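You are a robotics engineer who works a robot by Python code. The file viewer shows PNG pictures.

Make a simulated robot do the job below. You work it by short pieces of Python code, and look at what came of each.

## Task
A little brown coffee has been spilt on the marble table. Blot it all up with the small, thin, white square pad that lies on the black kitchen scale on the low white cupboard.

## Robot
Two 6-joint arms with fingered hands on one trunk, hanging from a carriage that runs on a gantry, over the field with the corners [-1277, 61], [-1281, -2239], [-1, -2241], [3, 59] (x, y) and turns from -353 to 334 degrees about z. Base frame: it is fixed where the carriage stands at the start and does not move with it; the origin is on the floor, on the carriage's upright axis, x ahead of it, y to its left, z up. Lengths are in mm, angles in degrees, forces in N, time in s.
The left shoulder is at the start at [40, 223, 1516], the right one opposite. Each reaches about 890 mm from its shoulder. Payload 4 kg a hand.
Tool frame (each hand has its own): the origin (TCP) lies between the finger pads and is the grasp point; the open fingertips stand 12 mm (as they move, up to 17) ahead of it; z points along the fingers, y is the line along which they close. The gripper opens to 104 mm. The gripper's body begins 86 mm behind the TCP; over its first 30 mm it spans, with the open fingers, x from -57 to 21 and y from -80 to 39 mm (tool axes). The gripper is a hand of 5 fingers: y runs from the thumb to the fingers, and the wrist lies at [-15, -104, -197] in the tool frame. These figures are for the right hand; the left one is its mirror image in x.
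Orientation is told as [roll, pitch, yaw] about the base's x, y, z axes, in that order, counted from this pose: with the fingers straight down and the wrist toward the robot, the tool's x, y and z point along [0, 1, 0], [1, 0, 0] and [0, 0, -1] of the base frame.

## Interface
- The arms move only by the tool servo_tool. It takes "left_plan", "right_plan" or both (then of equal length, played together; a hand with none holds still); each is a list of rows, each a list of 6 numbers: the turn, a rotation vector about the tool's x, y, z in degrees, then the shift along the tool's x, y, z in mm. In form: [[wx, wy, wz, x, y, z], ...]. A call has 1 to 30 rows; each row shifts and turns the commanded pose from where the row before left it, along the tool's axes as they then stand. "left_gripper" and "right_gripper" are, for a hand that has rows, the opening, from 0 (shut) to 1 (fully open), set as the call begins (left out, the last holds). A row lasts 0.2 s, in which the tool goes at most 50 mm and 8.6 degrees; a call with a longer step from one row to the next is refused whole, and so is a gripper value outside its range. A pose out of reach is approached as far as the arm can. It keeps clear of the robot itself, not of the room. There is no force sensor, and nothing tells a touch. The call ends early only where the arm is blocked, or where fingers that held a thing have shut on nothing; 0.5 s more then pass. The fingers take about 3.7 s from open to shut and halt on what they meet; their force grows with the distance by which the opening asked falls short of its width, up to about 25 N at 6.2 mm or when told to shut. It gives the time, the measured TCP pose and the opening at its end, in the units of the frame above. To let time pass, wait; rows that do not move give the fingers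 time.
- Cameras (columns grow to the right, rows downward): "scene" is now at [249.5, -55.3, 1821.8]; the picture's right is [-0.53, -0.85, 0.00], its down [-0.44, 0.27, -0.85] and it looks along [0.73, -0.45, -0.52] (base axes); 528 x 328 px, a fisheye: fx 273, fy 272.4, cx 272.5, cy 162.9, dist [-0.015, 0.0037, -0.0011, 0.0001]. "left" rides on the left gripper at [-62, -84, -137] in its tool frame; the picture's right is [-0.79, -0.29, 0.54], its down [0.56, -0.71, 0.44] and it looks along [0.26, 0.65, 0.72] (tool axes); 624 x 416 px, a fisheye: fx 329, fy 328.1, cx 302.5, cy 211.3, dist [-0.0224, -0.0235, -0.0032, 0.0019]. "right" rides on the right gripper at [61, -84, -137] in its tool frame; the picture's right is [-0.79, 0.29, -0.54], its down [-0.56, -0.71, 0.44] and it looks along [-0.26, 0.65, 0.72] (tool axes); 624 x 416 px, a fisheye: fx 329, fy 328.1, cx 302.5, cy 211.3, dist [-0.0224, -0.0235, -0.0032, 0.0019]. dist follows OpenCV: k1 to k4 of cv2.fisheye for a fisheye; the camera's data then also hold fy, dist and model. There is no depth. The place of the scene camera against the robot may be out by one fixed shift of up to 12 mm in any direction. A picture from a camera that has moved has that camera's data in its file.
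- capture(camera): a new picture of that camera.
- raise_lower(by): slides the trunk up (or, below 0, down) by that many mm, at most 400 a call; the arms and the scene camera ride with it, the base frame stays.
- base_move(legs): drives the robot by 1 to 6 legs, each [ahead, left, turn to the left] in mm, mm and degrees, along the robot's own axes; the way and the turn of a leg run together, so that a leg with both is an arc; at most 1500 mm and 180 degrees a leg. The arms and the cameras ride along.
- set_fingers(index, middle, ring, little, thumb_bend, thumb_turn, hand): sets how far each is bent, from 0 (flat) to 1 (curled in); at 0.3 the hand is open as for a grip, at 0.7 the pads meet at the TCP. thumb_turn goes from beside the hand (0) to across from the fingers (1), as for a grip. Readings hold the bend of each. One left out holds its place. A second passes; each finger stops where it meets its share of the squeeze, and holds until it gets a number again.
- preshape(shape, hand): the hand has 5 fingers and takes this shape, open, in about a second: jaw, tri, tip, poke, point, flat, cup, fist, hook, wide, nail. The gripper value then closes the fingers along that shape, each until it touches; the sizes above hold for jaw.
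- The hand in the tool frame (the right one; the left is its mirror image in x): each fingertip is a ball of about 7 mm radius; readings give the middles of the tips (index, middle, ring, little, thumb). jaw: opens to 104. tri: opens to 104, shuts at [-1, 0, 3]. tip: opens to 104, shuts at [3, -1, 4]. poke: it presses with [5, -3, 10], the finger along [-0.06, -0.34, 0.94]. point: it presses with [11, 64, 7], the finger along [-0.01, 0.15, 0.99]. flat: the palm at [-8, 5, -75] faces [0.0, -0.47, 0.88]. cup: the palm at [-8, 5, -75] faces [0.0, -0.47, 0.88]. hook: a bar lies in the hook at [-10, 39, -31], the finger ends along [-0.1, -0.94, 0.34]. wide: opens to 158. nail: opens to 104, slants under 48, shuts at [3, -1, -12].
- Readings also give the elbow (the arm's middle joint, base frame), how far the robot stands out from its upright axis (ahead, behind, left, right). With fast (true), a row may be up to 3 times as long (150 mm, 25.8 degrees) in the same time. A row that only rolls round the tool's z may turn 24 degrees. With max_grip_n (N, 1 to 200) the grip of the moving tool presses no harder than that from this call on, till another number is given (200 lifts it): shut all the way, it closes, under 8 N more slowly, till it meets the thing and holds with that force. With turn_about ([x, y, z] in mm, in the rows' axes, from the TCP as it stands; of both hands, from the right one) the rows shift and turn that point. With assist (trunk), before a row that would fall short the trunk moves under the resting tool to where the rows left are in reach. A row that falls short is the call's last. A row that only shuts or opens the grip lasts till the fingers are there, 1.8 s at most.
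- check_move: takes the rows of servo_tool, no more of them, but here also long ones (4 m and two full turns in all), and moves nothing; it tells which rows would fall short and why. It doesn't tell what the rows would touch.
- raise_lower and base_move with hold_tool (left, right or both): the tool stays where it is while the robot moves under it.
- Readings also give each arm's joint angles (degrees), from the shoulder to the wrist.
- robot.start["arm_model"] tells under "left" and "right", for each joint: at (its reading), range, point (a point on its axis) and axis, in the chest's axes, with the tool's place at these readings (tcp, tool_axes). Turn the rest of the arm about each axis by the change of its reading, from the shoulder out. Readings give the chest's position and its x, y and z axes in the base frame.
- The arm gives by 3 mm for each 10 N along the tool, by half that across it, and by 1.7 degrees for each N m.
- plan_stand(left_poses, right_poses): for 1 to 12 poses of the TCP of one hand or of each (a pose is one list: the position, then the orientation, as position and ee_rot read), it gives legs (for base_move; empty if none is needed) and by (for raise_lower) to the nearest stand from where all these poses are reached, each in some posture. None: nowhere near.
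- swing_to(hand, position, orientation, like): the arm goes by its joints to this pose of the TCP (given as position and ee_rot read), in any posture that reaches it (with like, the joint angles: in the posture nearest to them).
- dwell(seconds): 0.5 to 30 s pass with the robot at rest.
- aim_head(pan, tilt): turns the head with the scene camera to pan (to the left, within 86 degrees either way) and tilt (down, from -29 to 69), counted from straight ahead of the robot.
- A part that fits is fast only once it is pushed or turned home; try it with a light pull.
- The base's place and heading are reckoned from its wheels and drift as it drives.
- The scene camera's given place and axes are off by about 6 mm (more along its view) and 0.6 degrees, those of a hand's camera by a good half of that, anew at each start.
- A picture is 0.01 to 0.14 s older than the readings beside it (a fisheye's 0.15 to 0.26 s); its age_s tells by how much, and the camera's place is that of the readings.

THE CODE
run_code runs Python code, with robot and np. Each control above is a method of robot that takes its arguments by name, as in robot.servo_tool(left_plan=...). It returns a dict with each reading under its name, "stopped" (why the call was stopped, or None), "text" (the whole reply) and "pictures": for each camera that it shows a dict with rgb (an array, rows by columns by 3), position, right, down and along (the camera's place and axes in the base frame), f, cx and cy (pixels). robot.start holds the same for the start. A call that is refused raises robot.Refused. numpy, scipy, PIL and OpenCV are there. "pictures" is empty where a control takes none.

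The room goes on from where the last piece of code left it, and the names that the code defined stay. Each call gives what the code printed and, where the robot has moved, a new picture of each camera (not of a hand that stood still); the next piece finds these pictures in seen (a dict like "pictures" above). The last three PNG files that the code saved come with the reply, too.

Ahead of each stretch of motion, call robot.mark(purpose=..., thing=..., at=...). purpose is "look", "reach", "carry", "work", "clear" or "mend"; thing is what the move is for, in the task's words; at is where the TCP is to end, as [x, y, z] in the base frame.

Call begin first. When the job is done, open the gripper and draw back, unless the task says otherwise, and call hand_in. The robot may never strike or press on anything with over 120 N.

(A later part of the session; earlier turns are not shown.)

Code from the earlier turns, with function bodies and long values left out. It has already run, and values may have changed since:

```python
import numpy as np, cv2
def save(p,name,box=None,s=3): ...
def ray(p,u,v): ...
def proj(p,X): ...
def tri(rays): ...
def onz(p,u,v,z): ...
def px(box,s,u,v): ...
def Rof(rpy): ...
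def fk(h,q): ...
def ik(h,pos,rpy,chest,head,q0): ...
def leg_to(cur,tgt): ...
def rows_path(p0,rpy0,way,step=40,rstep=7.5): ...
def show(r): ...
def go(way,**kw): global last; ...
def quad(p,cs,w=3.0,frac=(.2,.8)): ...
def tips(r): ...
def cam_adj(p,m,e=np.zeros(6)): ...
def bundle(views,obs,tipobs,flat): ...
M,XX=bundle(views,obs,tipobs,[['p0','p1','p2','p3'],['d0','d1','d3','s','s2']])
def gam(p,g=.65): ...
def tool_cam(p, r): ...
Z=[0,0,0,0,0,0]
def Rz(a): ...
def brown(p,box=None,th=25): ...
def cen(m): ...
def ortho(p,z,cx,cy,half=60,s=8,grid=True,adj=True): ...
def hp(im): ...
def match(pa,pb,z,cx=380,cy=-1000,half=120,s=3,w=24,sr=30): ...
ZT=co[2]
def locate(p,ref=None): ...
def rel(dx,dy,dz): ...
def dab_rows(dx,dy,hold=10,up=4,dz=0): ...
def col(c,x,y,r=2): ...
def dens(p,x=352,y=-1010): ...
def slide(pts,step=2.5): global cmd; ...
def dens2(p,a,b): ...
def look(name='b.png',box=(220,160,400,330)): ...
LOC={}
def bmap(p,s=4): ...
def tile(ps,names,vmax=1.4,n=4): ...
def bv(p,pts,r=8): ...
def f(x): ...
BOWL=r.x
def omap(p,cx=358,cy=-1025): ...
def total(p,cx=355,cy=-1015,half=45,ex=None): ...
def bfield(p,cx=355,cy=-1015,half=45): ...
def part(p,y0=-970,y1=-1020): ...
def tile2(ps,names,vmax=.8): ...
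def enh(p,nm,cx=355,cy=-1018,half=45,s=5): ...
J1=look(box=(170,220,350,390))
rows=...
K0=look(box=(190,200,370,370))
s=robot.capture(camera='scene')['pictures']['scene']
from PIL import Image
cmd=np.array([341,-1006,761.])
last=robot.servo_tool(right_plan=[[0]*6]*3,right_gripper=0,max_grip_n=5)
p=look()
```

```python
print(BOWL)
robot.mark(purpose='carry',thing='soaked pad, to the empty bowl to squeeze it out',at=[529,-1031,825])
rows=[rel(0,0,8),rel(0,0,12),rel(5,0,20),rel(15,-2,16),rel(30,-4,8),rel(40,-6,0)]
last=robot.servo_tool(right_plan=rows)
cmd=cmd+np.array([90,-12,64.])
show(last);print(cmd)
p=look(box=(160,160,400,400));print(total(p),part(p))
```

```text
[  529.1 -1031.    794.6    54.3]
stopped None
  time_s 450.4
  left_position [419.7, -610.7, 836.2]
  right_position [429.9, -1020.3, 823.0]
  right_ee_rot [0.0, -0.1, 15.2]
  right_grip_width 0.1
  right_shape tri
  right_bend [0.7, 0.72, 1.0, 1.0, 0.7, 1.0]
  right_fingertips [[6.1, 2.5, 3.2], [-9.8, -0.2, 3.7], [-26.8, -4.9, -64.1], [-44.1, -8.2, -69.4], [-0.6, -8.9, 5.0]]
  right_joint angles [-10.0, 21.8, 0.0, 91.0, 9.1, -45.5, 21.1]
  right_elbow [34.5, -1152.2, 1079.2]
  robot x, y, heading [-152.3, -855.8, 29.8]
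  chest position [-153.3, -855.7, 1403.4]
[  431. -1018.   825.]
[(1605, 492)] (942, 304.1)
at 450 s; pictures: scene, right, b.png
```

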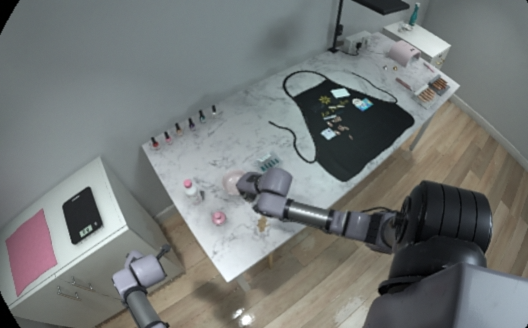

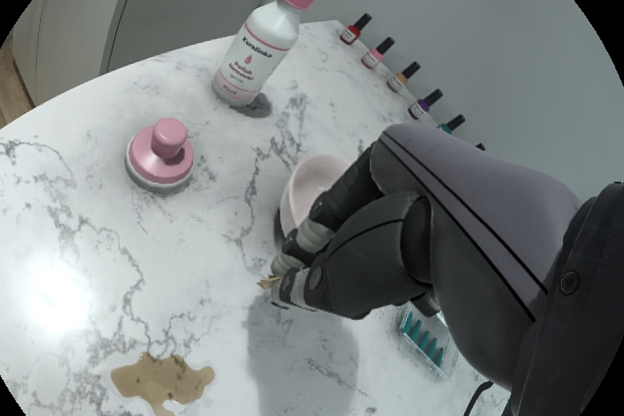

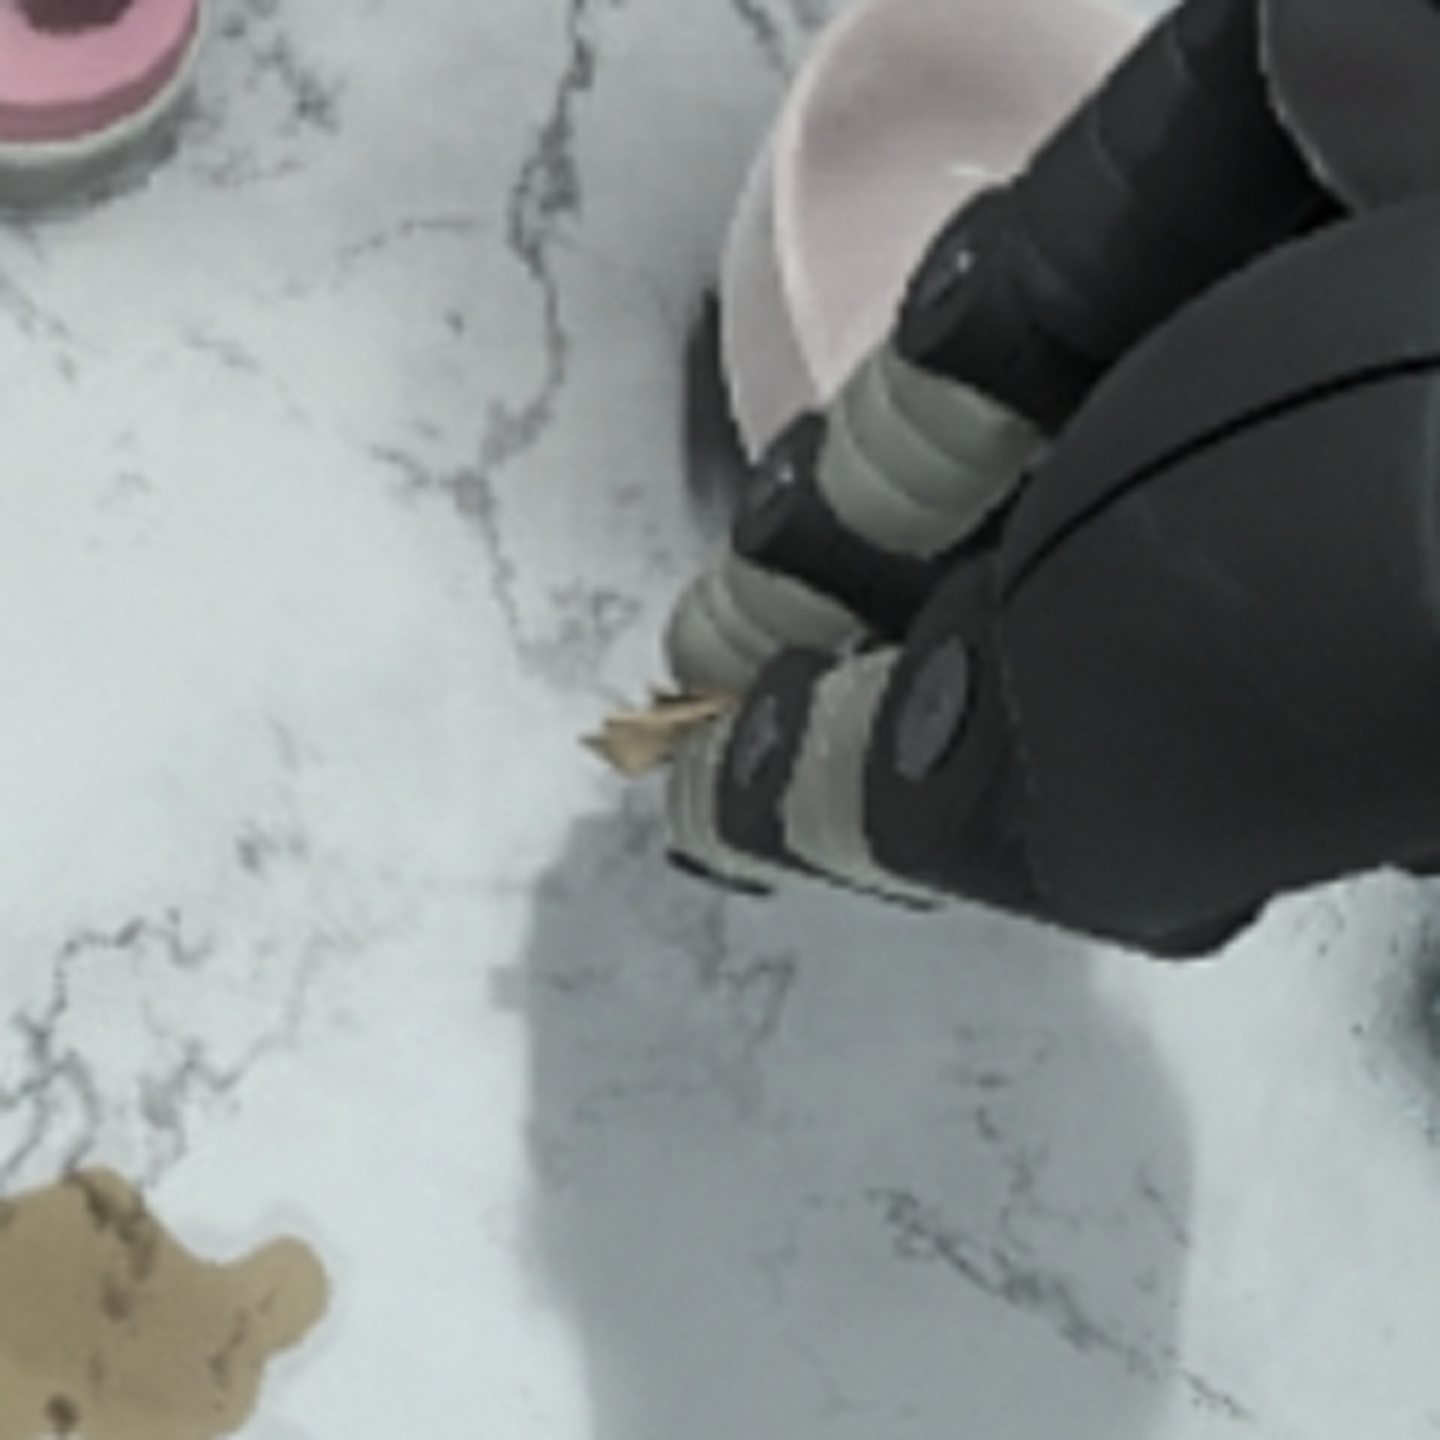

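```python
p_before=p
robot.mark(purpose='work',thing='soaked pad: squeeze it out in the empty bowl',at=[522,-1022,772])
rows=[rel(40,-2,0),rel(35,-1,-2),rel(15,0,-8),rel(2,0,-15),rel(0,0,-14),rel(0,0,-9),rel(0,0,-4)]
last=robot.servo_tool(right_plan=rows)
cmd=cmd+np.array([92,-3,-52.])
show(last);print(cmd)
last=robot.servo_tool(right_plan=[[0]*6]*5,right_gripper=0,max_grip_n=25)
show(last);print(tips(last).round(1))
p=look(box=(180,160,400,360))
```

```text
stopped None
  time_s 452.1
  left_position [420.0, -610.7, 836.3]
  right_position [523.1, -1021.9, 772.5]
  right_ee_rot [0.1, -0.2, 15.2]
  right_grip_width 0.1
  right_shape tri
  right_bend [0.7, 0.72, 1.0, 1.0, 0.7, 1.0]
  right_fingertips [[6.1, 2.5, 3.2], [-9.8, -0.2, 3.7], [-26.8, -4.9, -64.1], [-44.1, -8.2, -69.4], [-0.6, -8.9, 5.0]]
  right_joint angles [11.0, 20.3, 0.0, 58.4, 17.2, -34.3, 6.1]
  right_elbow [131.1, -1084.4, 1092.2]
  robot x, y, heading [-152.3, -855.8, 29.8]
  chest position [-153.1, -855.7, 1403.4]
[  523. -1021.   773.]
stopped None
  time_s 453.1
  left_position [420.1, -610.5, 836.4]
  right_position [522.9, -1021.9, 772.4]
  right_ee_rot [0.0, -0.2, 15.2]
  right_grip_width 0.1
  right_shape tri
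  right_bend [0.69, 0.72, 1.0, 1.0, 0.7, 1.0]
  right_fingertips [[5.9, 3.6, 4.4], [-10.4, -1.4, 3.9], [-26.4, -4.0, -65.4], [-42.4, -7.0, -69.0], [-0.8, -7.5, 4.7]]
  right_joint angles [10.9, 20.3, 0.0, 58.5, 17.2, -34.3, 6.2]
  right_elbow [131.1, -1084.4, 1092.2]
  robot x, y, heading [-152.3, -855.8, 29.8]
  chest position [-153.1, -855.7, 1403.4]
[[  524.8 -1015.3   768. ]
 [  524.3 -1032.3   768.5]
 [  525.7 -1048.5   837.8]
 [  527.  -1064.7   841.4]
 [  515.9 -1024.6   767.7]]
at 453 s; pictures: scene, right, b.png
```

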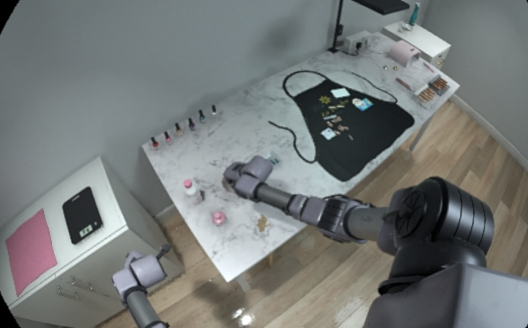

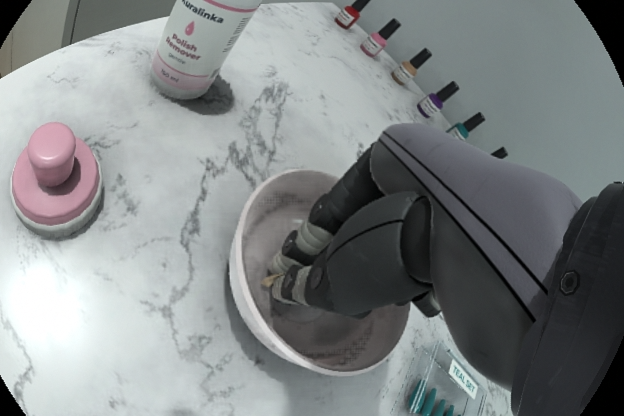

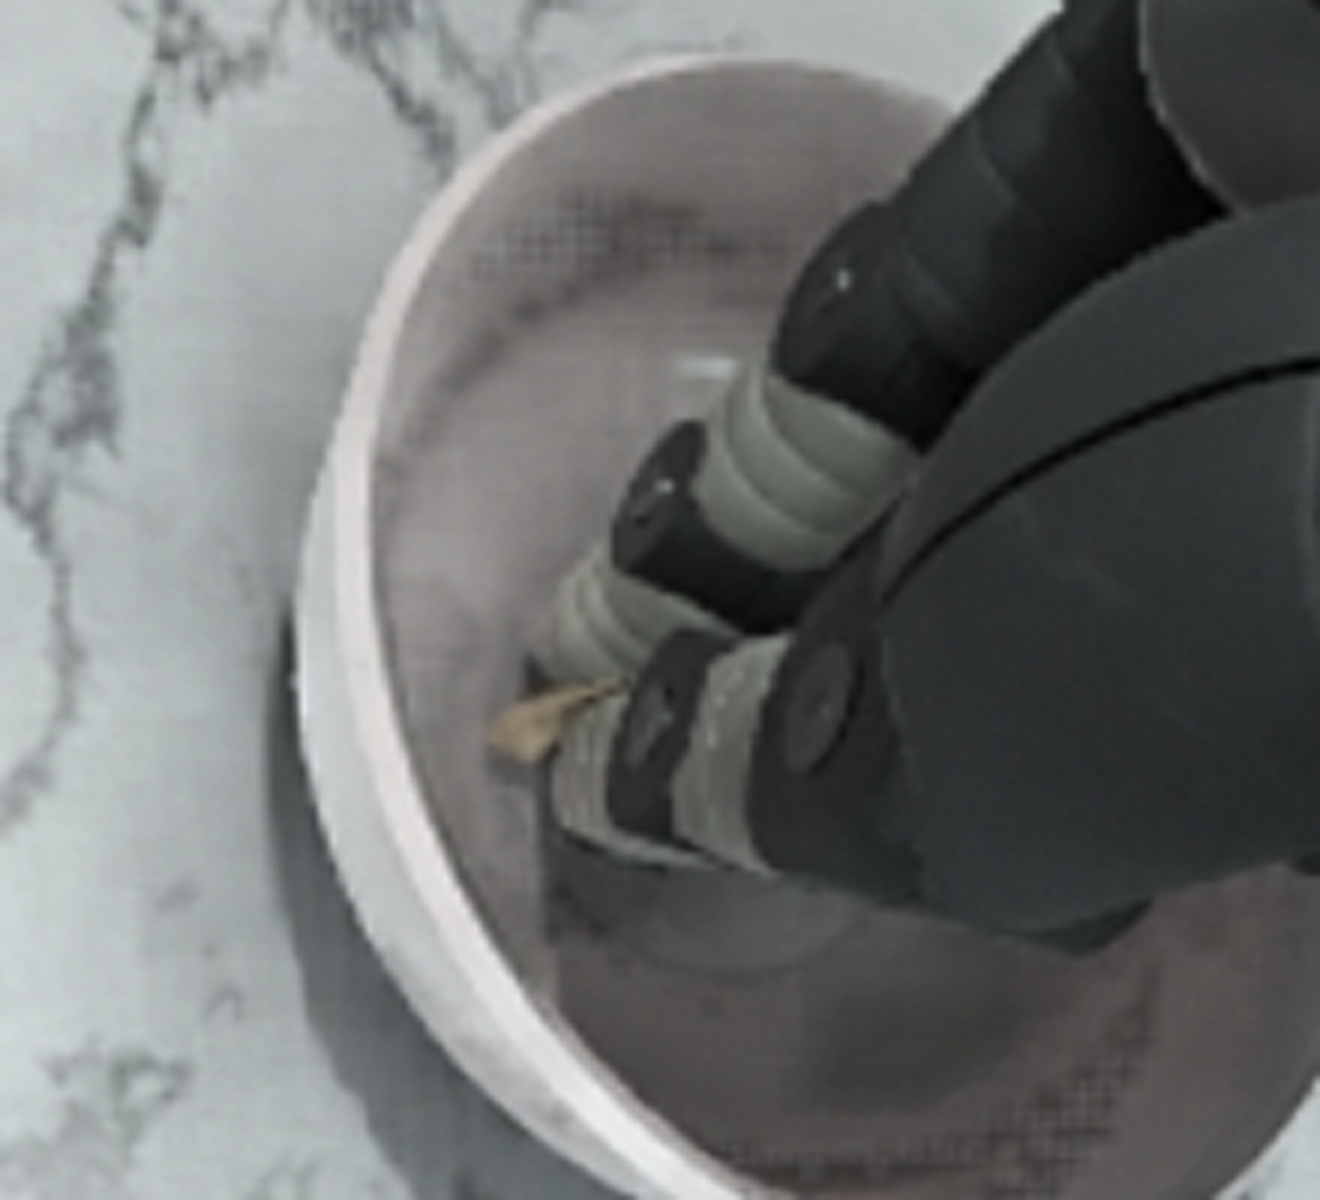

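```python
robot.mark(purpose='work',thing='soaked pad: press it out against the bottom of the bowl',at=[523,-1021,765])
for i in range(5):
    last=robot.servo_tool(right_plan=[rel(0,0,-2.5)])
    cmd=cmd+np.array([0,0,-2.5])
    print(cmd,last['right_position'],last['right_ee_rot'],last['right_bend'],last['stopped'])
    if last['right_position'][2]-cmd[2]>1.8 or last['stopped']: break
last=robot.dwell(seconds=6)
show(last)
p=look(box=(180,160,400,360))
```

```text
[  523.  -1021.    770.5] [523.5, -1023.2, 770.4] [0.0, -0.2, 15.2] [0.69, 0.72, 1.0, 1.0, 0.7, 1.0] None
[  523. -1021.   768.] [524.6, -1021.4, 770.9] [0.0, -0.2, 15.2] [0.69, 0.72, 1.0, 1.0, 0.7, 1.0] None
stopped None
  time_s 460.2
  left_position [420.2, -610.7, 836.4]
  right_position [524.6, -1021.4, 770.9]
  right_ee_rot [0.0, -0.2, 15.2]
  right_grip_width 0.1
  right_shape tri
  right_bend [0.69, 0.72, 1.0, 1.0, 0.7, 1.0]
  right_fingertips [[5.9, 3.6, 4.4], [-10.4, -1.4, 3.9], [-26.4, -4.0, -65.4], [-42.4, -7.0, -69.0], [-0.8, -7.5, 4.7]]
  right_joint angles [11.6, 20.0, 0.0, 56.9, 17.3, -33.5, 5.6]
  right_elbow [135.1, -1083.7, 1093.0]
  robot x, y, heading [-152.3, -855.8, 29.8]
  chest position [-153.0, -855.8, 1403.4]
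at 460 s; pictures: scene, right, b.png
```

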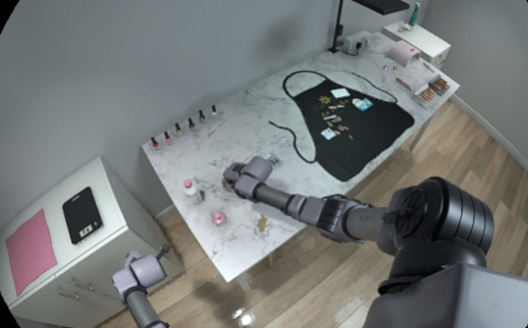

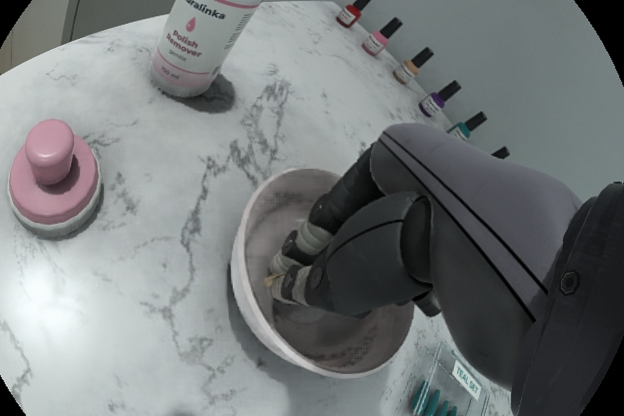

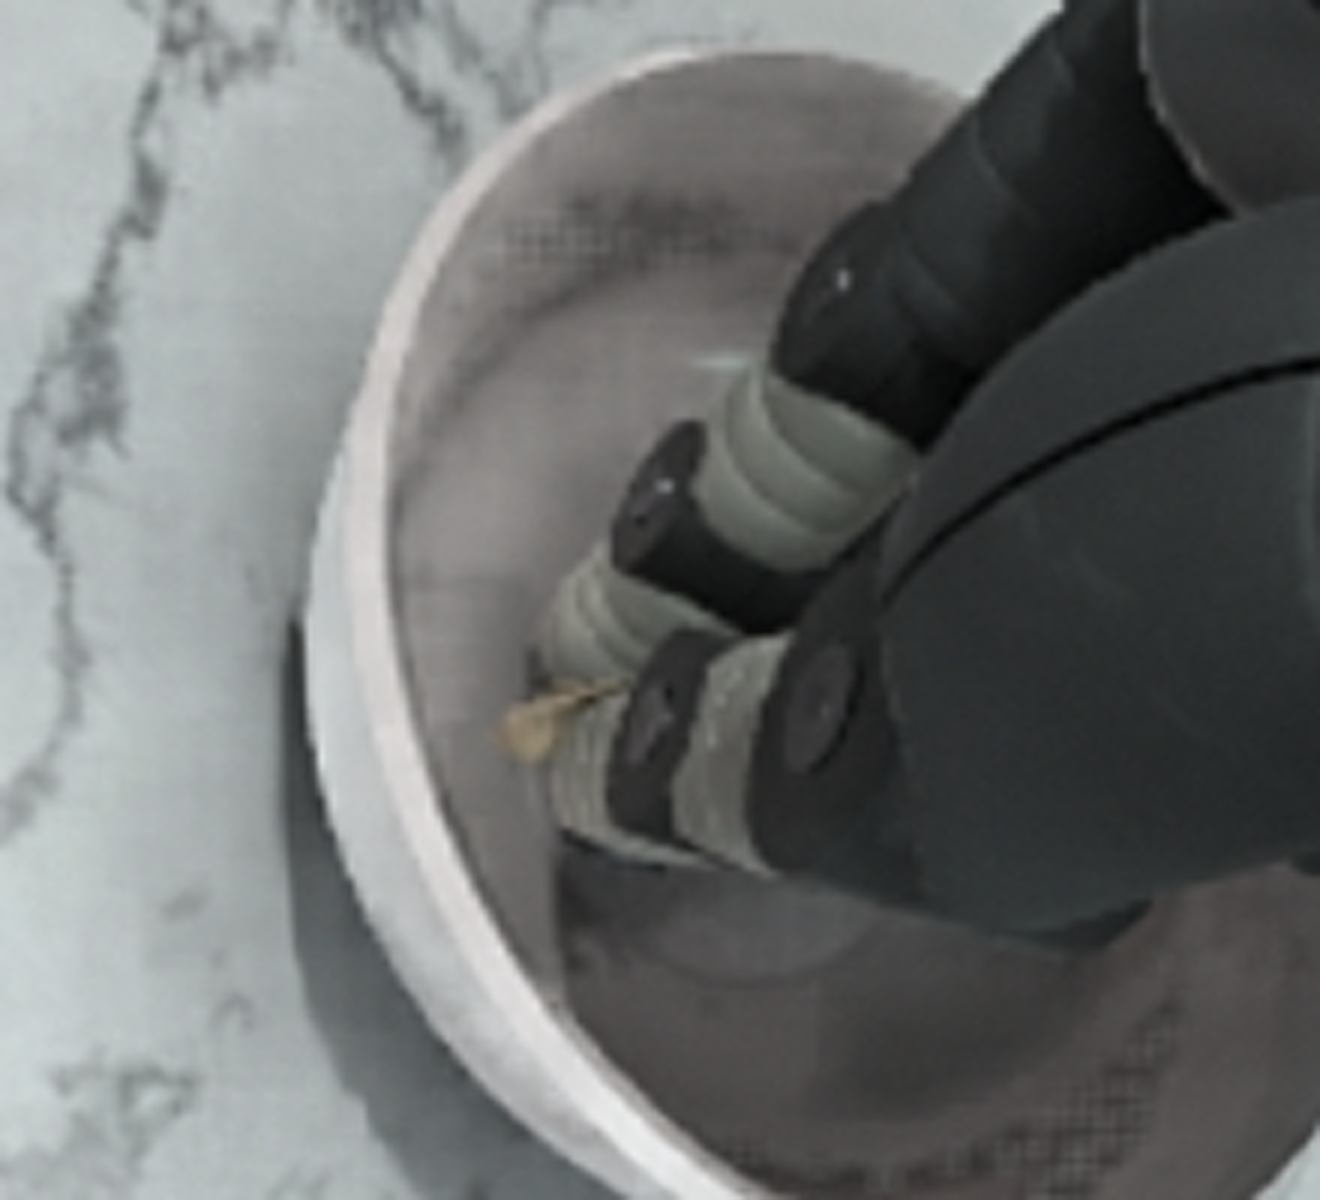

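```python
robot.mark(purpose='carry',thing='small white square pad, back to the spilt coffee',at=[431,-1018,825])
rows=[rel(0,0,8),rel(0,0,16),rel(0,0,20),rel(-10,-3,12),rel(-18,-14,4)]
last=robot.servo_tool(right_plan=rows,max_grip_n=4)
cmd=cmd+np.array([-28,-17,60.])
show(last);print(cmd)
p=look(box=(180,160,440,400))
```

```text
stopped None
  time_s 461.7
  left_position [420.2, -610.4, 836.4]
  right_position [493.9, -1039.1, 828.3]
  right_ee_rot [0.0, -0.4, 15.3]
  right_grip_width 0.1
  right_shape tri
  right_bend [0.68, 0.72, 1.0, 1.0, 0.7, 1.0]
  right_fingertips [[5.4, 3.6, 5.2], [-10.4, -1.4, 3.9], [-27.1, -5.8, -64.1], [-43.5, -8.0, -70.2], [-0.5, -8.0, 4.2]]
  right_joint angles [-0.4, 25.7, 0.0, 80.1, 17.1, -44.2, 14.8]
  right_elbow [90.3, -1145.1, 1092.0]
  robot x, y, heading [-152.3, -855.8, 29.8]
  chest position [-153.0, -855.6, 1403.4]
[  495. -1038.   828.]
at 462 s; pictures: scene, right, b.png
```

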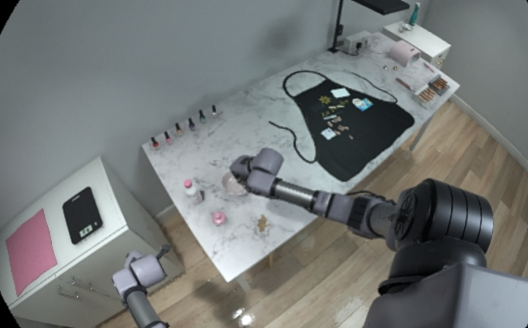

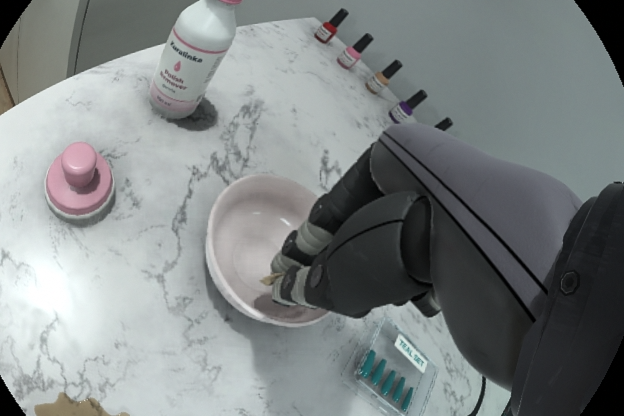

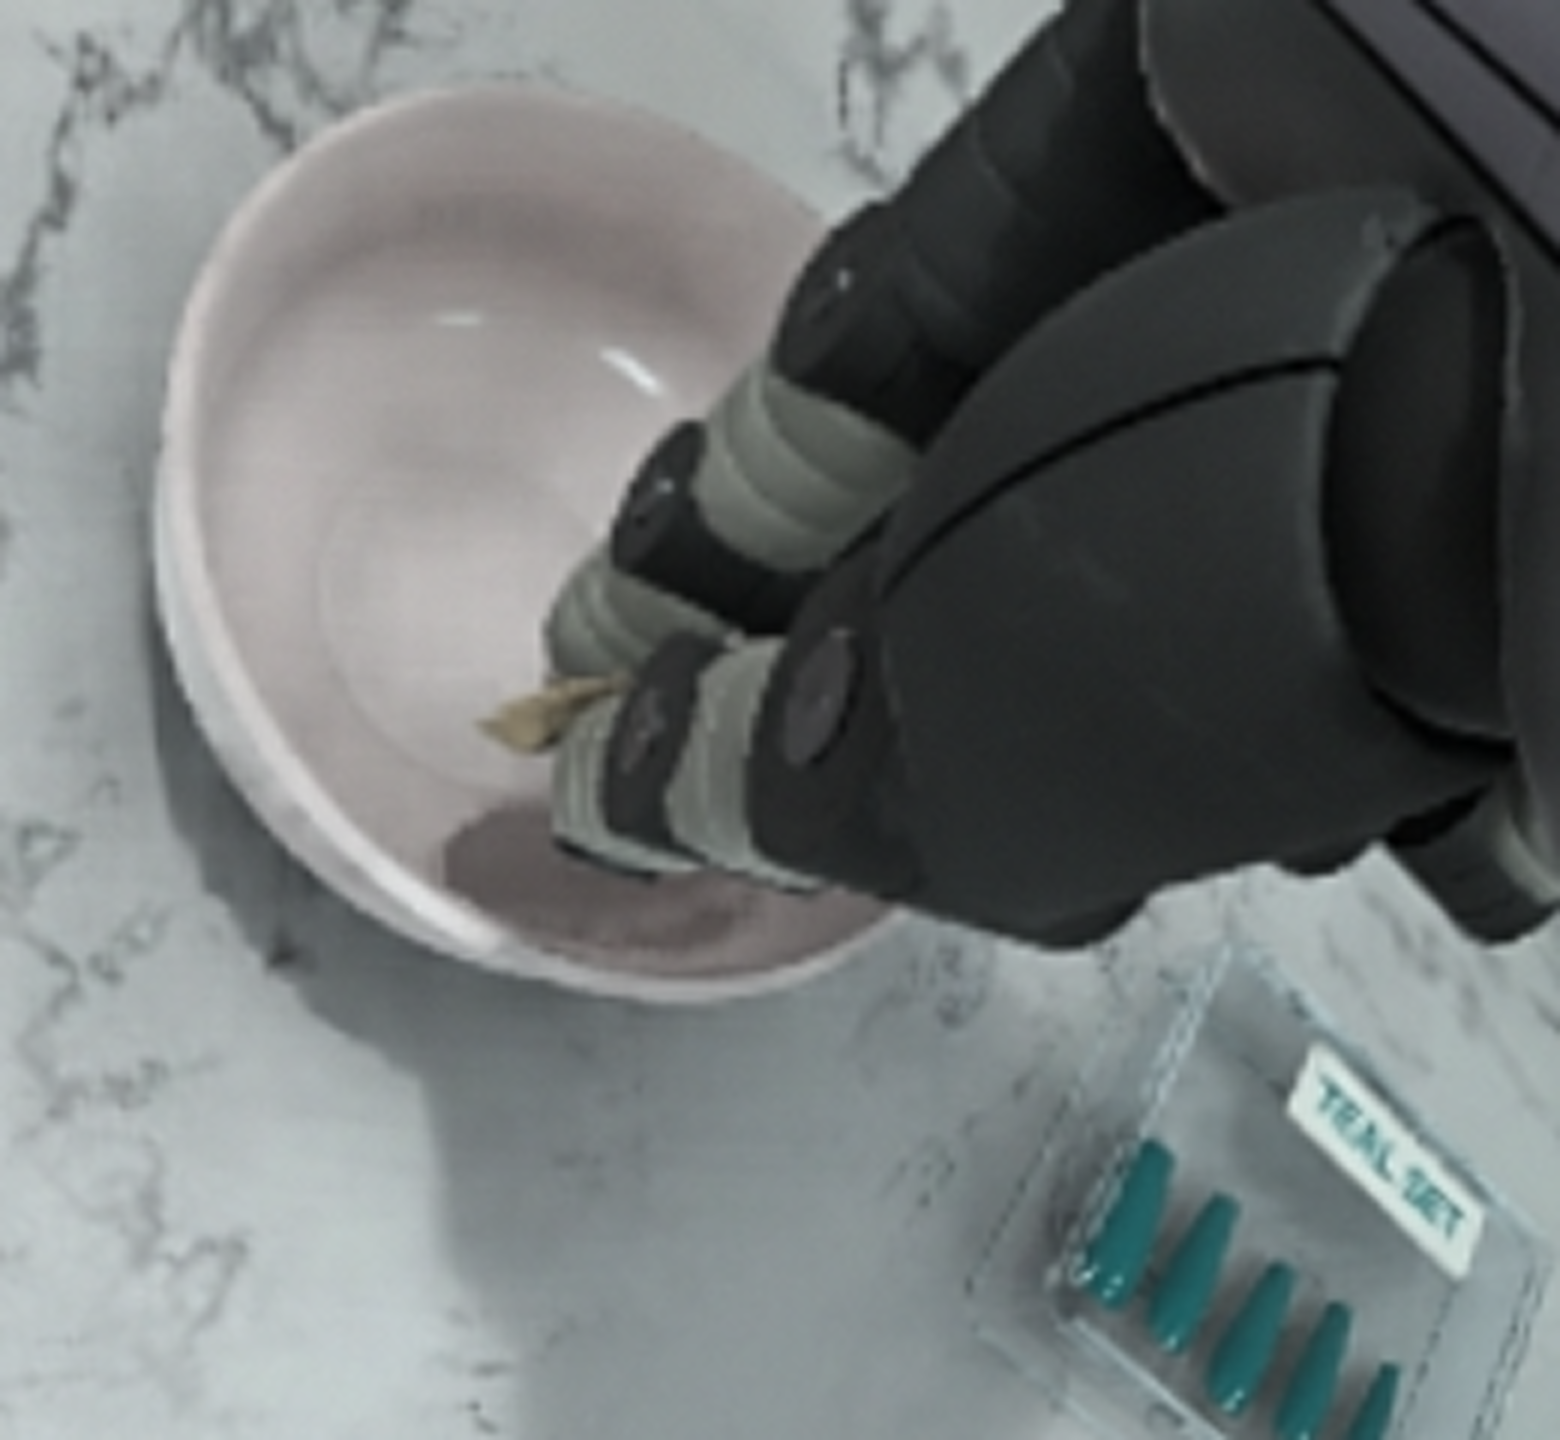

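```python
robot.mark(purpose='work',thing='spilt coffee: blot with the pad',at=[360,-1028,762])
rows=[rel(-25,1,0),rel(-42,3,-3),rel(-40,3,-14),rel(-20,2,-18),rel(-8,1,-16),rel(0,0,-10),rel(0,0,-5)]
last=robot.servo_tool(right_plan=rows,max_grip_n=2)
cmd=cmd+np.array([-135,10,-66.])
show(last);print(cmd)
for i in range(3):
    p=robot.capture(camera='right')['pictures']['right'];print(last['time_s'],part(p),total(p))
    last=robot.dwell(seconds=3)
p=look(box=(180,200,380,360));print(last['time_s'],part(p),total(p))
```

```text
stopped None
  time_s 463.6
  left_position [420.1, -610.7, 836.4]
  right_position [361.4, -1028.8, 762.3]
  right_ee_rot [0.0, -0.3, 15.3]
  right_grip_width 0.1
  right_shape tri
  right_bend [0.69, 0.72, 0.98, 0.98, 0.7, 1.0]
  right_fingertips [[6.8, 2.8, 3.9], [-10.4, -1.4, 3.9], [-25.9, -5.9, -59.5], [-42.1, -9.5, -64.9], [-0.6, -8.9, 3.4]]
  right_joint angles [-17.6, 16.5, 0.0, 87.2, 1.9, -34.2, 23.5]
  right_elbow [-18.3, -1148.9, 1078.1]
  robot x, y, heading [-152.3, -855.8, 29.8]
  chest position [-153.1, -855.8, 1403.5]
[  360. -1028.   762.]
463.6 (919, 309.3) [(1203, 379)]
466.6 (923, 313.1) [(1209, 384)]
469.6 (922, 311.6) [(1208, 382)]
472.6 (923, 314.1) [(1209, 385)]
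at 473 s; pictures: scene, right, b.png
```

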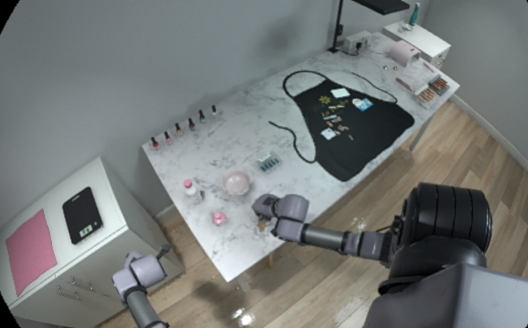

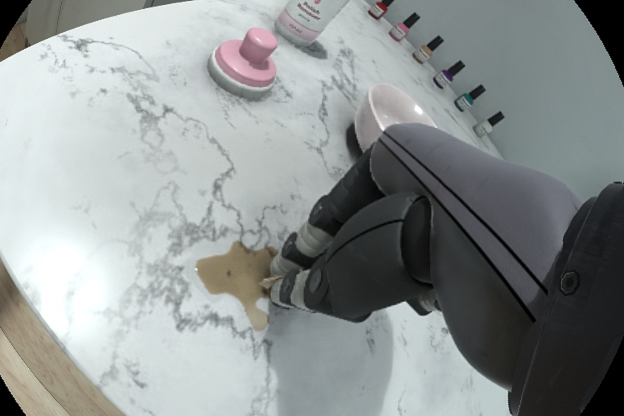

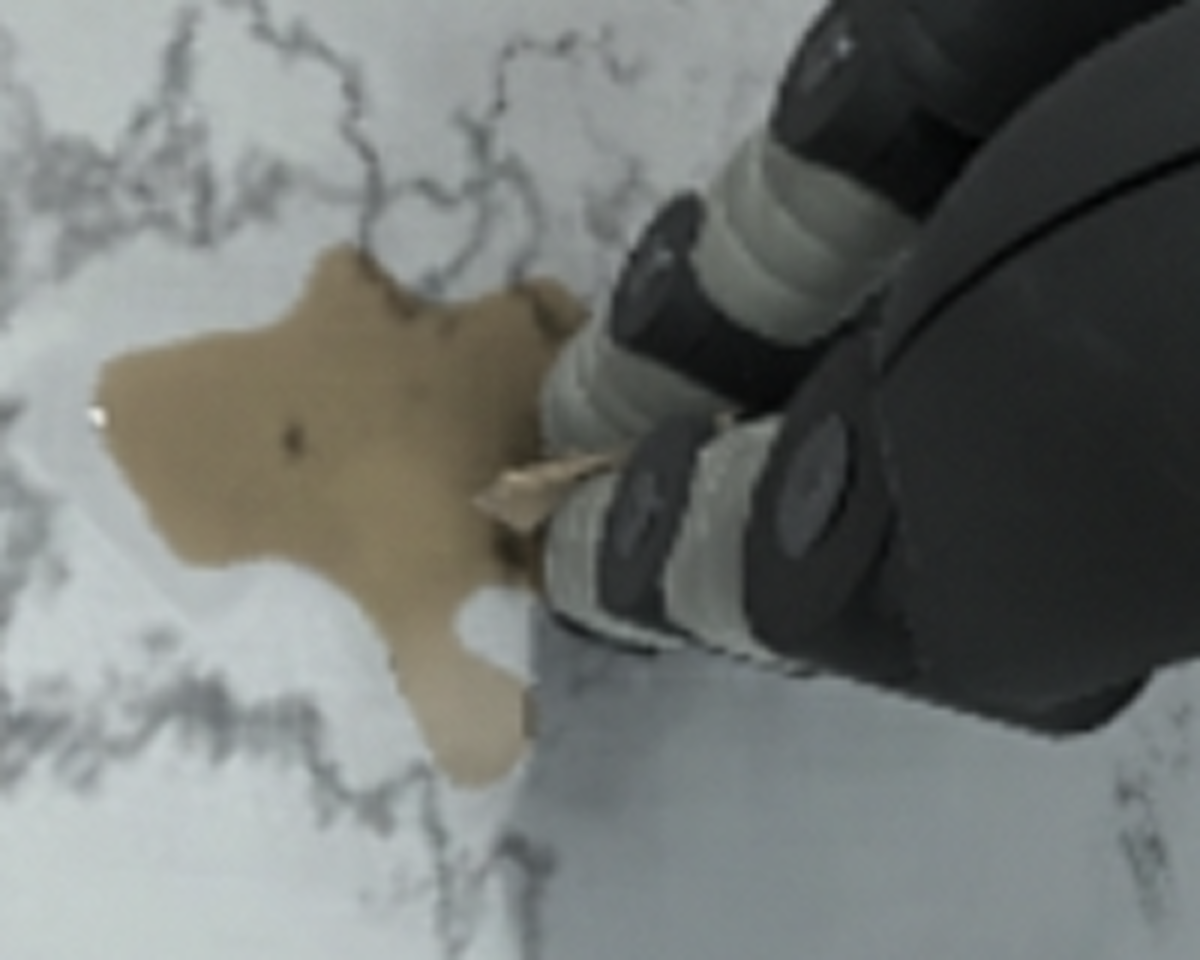

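```python
robot.mark(purpose='carry',thing='small white square pad, back to the black kitchen scale',at=[805,-422,829])
rows=[rel(0,0,5),rel(0,0,14),rel(0,0,30),rel(0,0,35),rel(0,0,24),rel(0,0,10)]
last=robot.servo_tool(right_plan=rows,max_grip_n=5)
cmd=cmd+np.array([0,0,118.])
show(last);print(cmd)
p=look(box=(160,220,380,416));print(part(p),total(p))
print(leg_to(last['robot x, y, heading'],(-4,-322,49.7)))
```

```text
stopped None
  time_s 474.2
  left_position [420.2, -610.5, 836.4]
  right_position [359.9, -1029.6, 880.6]
  right_ee_rot [0.0, -0.1, 15.1]
  right_grip_width 0.1
  right_shape tri
  right_bend [0.69, 0.71, 1.0, 1.0, 0.7, 1.0]
  right_fingertips [[5.9, 4.9, 4.3], [-9.6, -0.3, 4.2], [-27.4, -4.5, -64.2], [-43.1, -7.8, -68.3], [-1.2, -6.3, 3.7]]
  right_joint angles [-25.0, 26.1, 0.0, 112.5, 5.1, -52.3, 31.4]
  right_elbow [-18.4, -1212.4, 1112.1]
  robot x, y, heading [-152.3, -855.8, 29.8]
  chest position [-153.0, -855.7, 1403.4]
[  360. -1028.   880.]
(944, 306.9) [(1638, 500)]
[457.6486025941857, 317.17076376888406, 19.900000000000002]
at 474 s; pictures: scene, right, b.png
```

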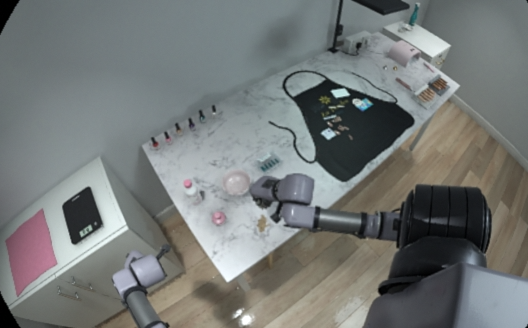

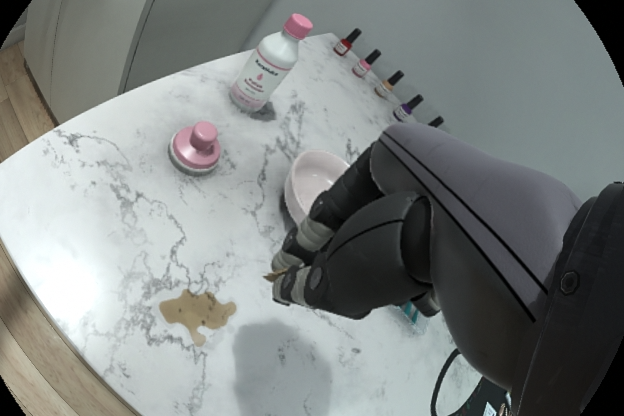

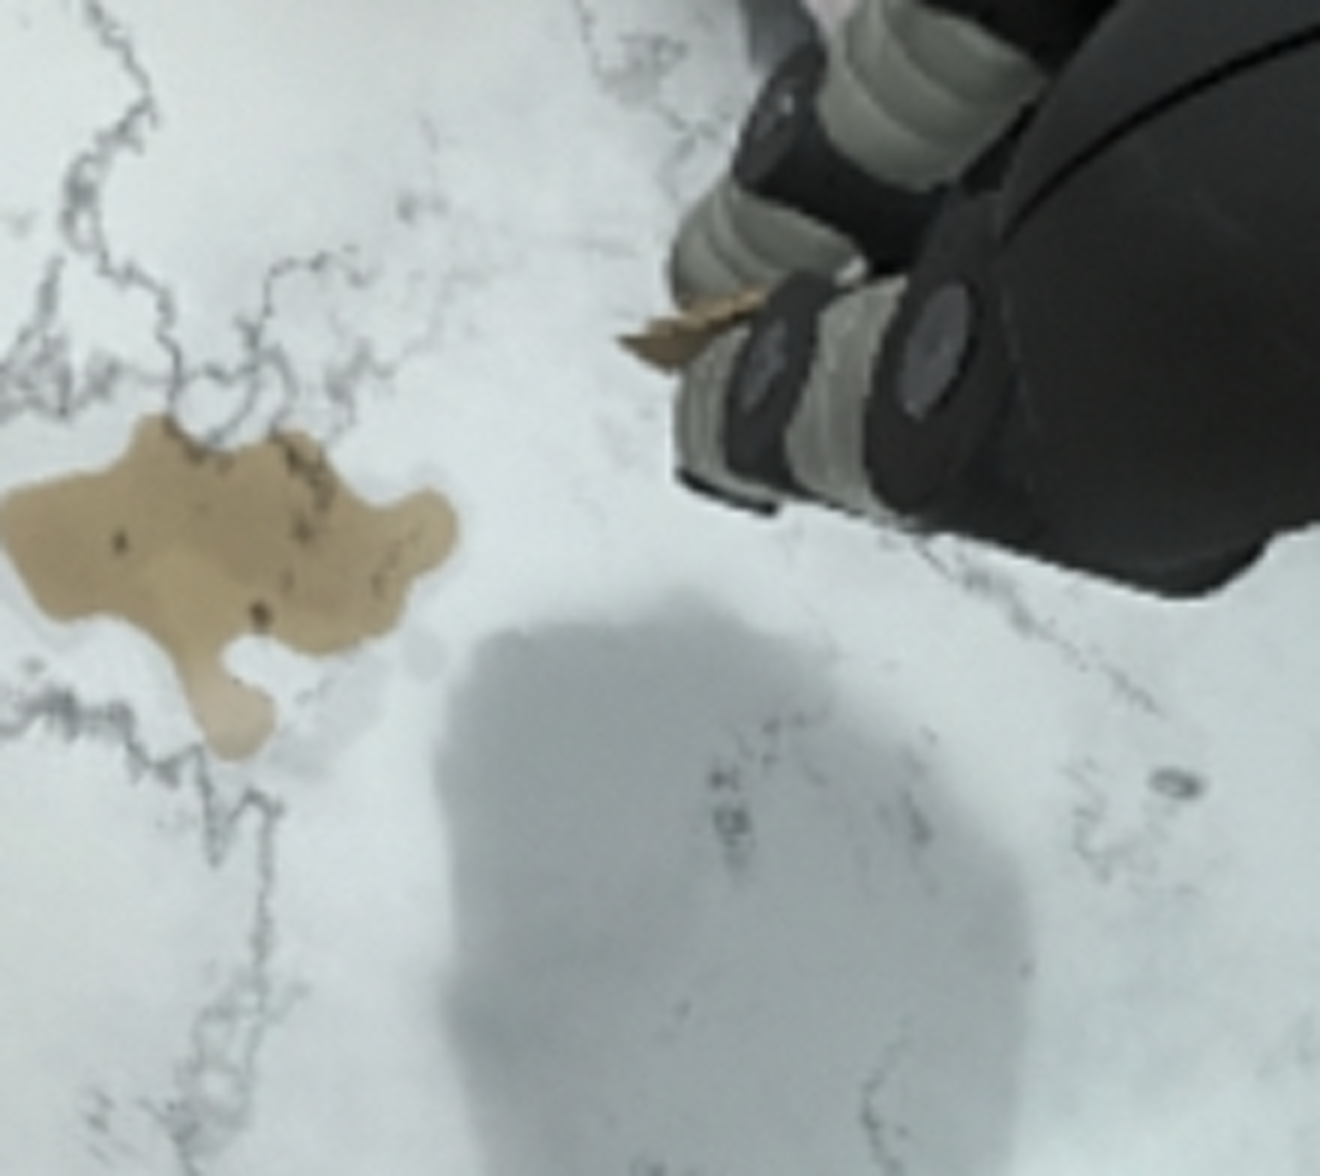

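```python
LFIN=p
names=['Q0','Q1','Q2','Q3','Q4','Q5','Q6','Q7','Q8','Q9','Q10','Q11','Q12','Q13','Q18','C0','C3','C7','D3','D6','E0','J0','p_before','LFIN']
ims=[]
for n in names:
    q=globals()[n]
    try:
        L=locate(q)[0]
        im=np.ascontiguousarray(ortho(L,ZT,355,-1018,45,4,False,False)).astype(np.uint8)
    except Exception as e:
        im=np.zeros((360,360,3),np.uint8)
    cv2.putText(im,n,(5,20),0,.7,(255,0,0),2);ims.append(im)
rows_=[np.hstack(ims[i:i+4]) for i in range(0,24,4)]
Image.fromarray(np.vstack(rows_[:3])).save('t1.png');Image.fromarray(np.vstack(rows_[3:])).save('t2.png')
```

```text
at 474 s; pictures: t1.png, t2.png
```

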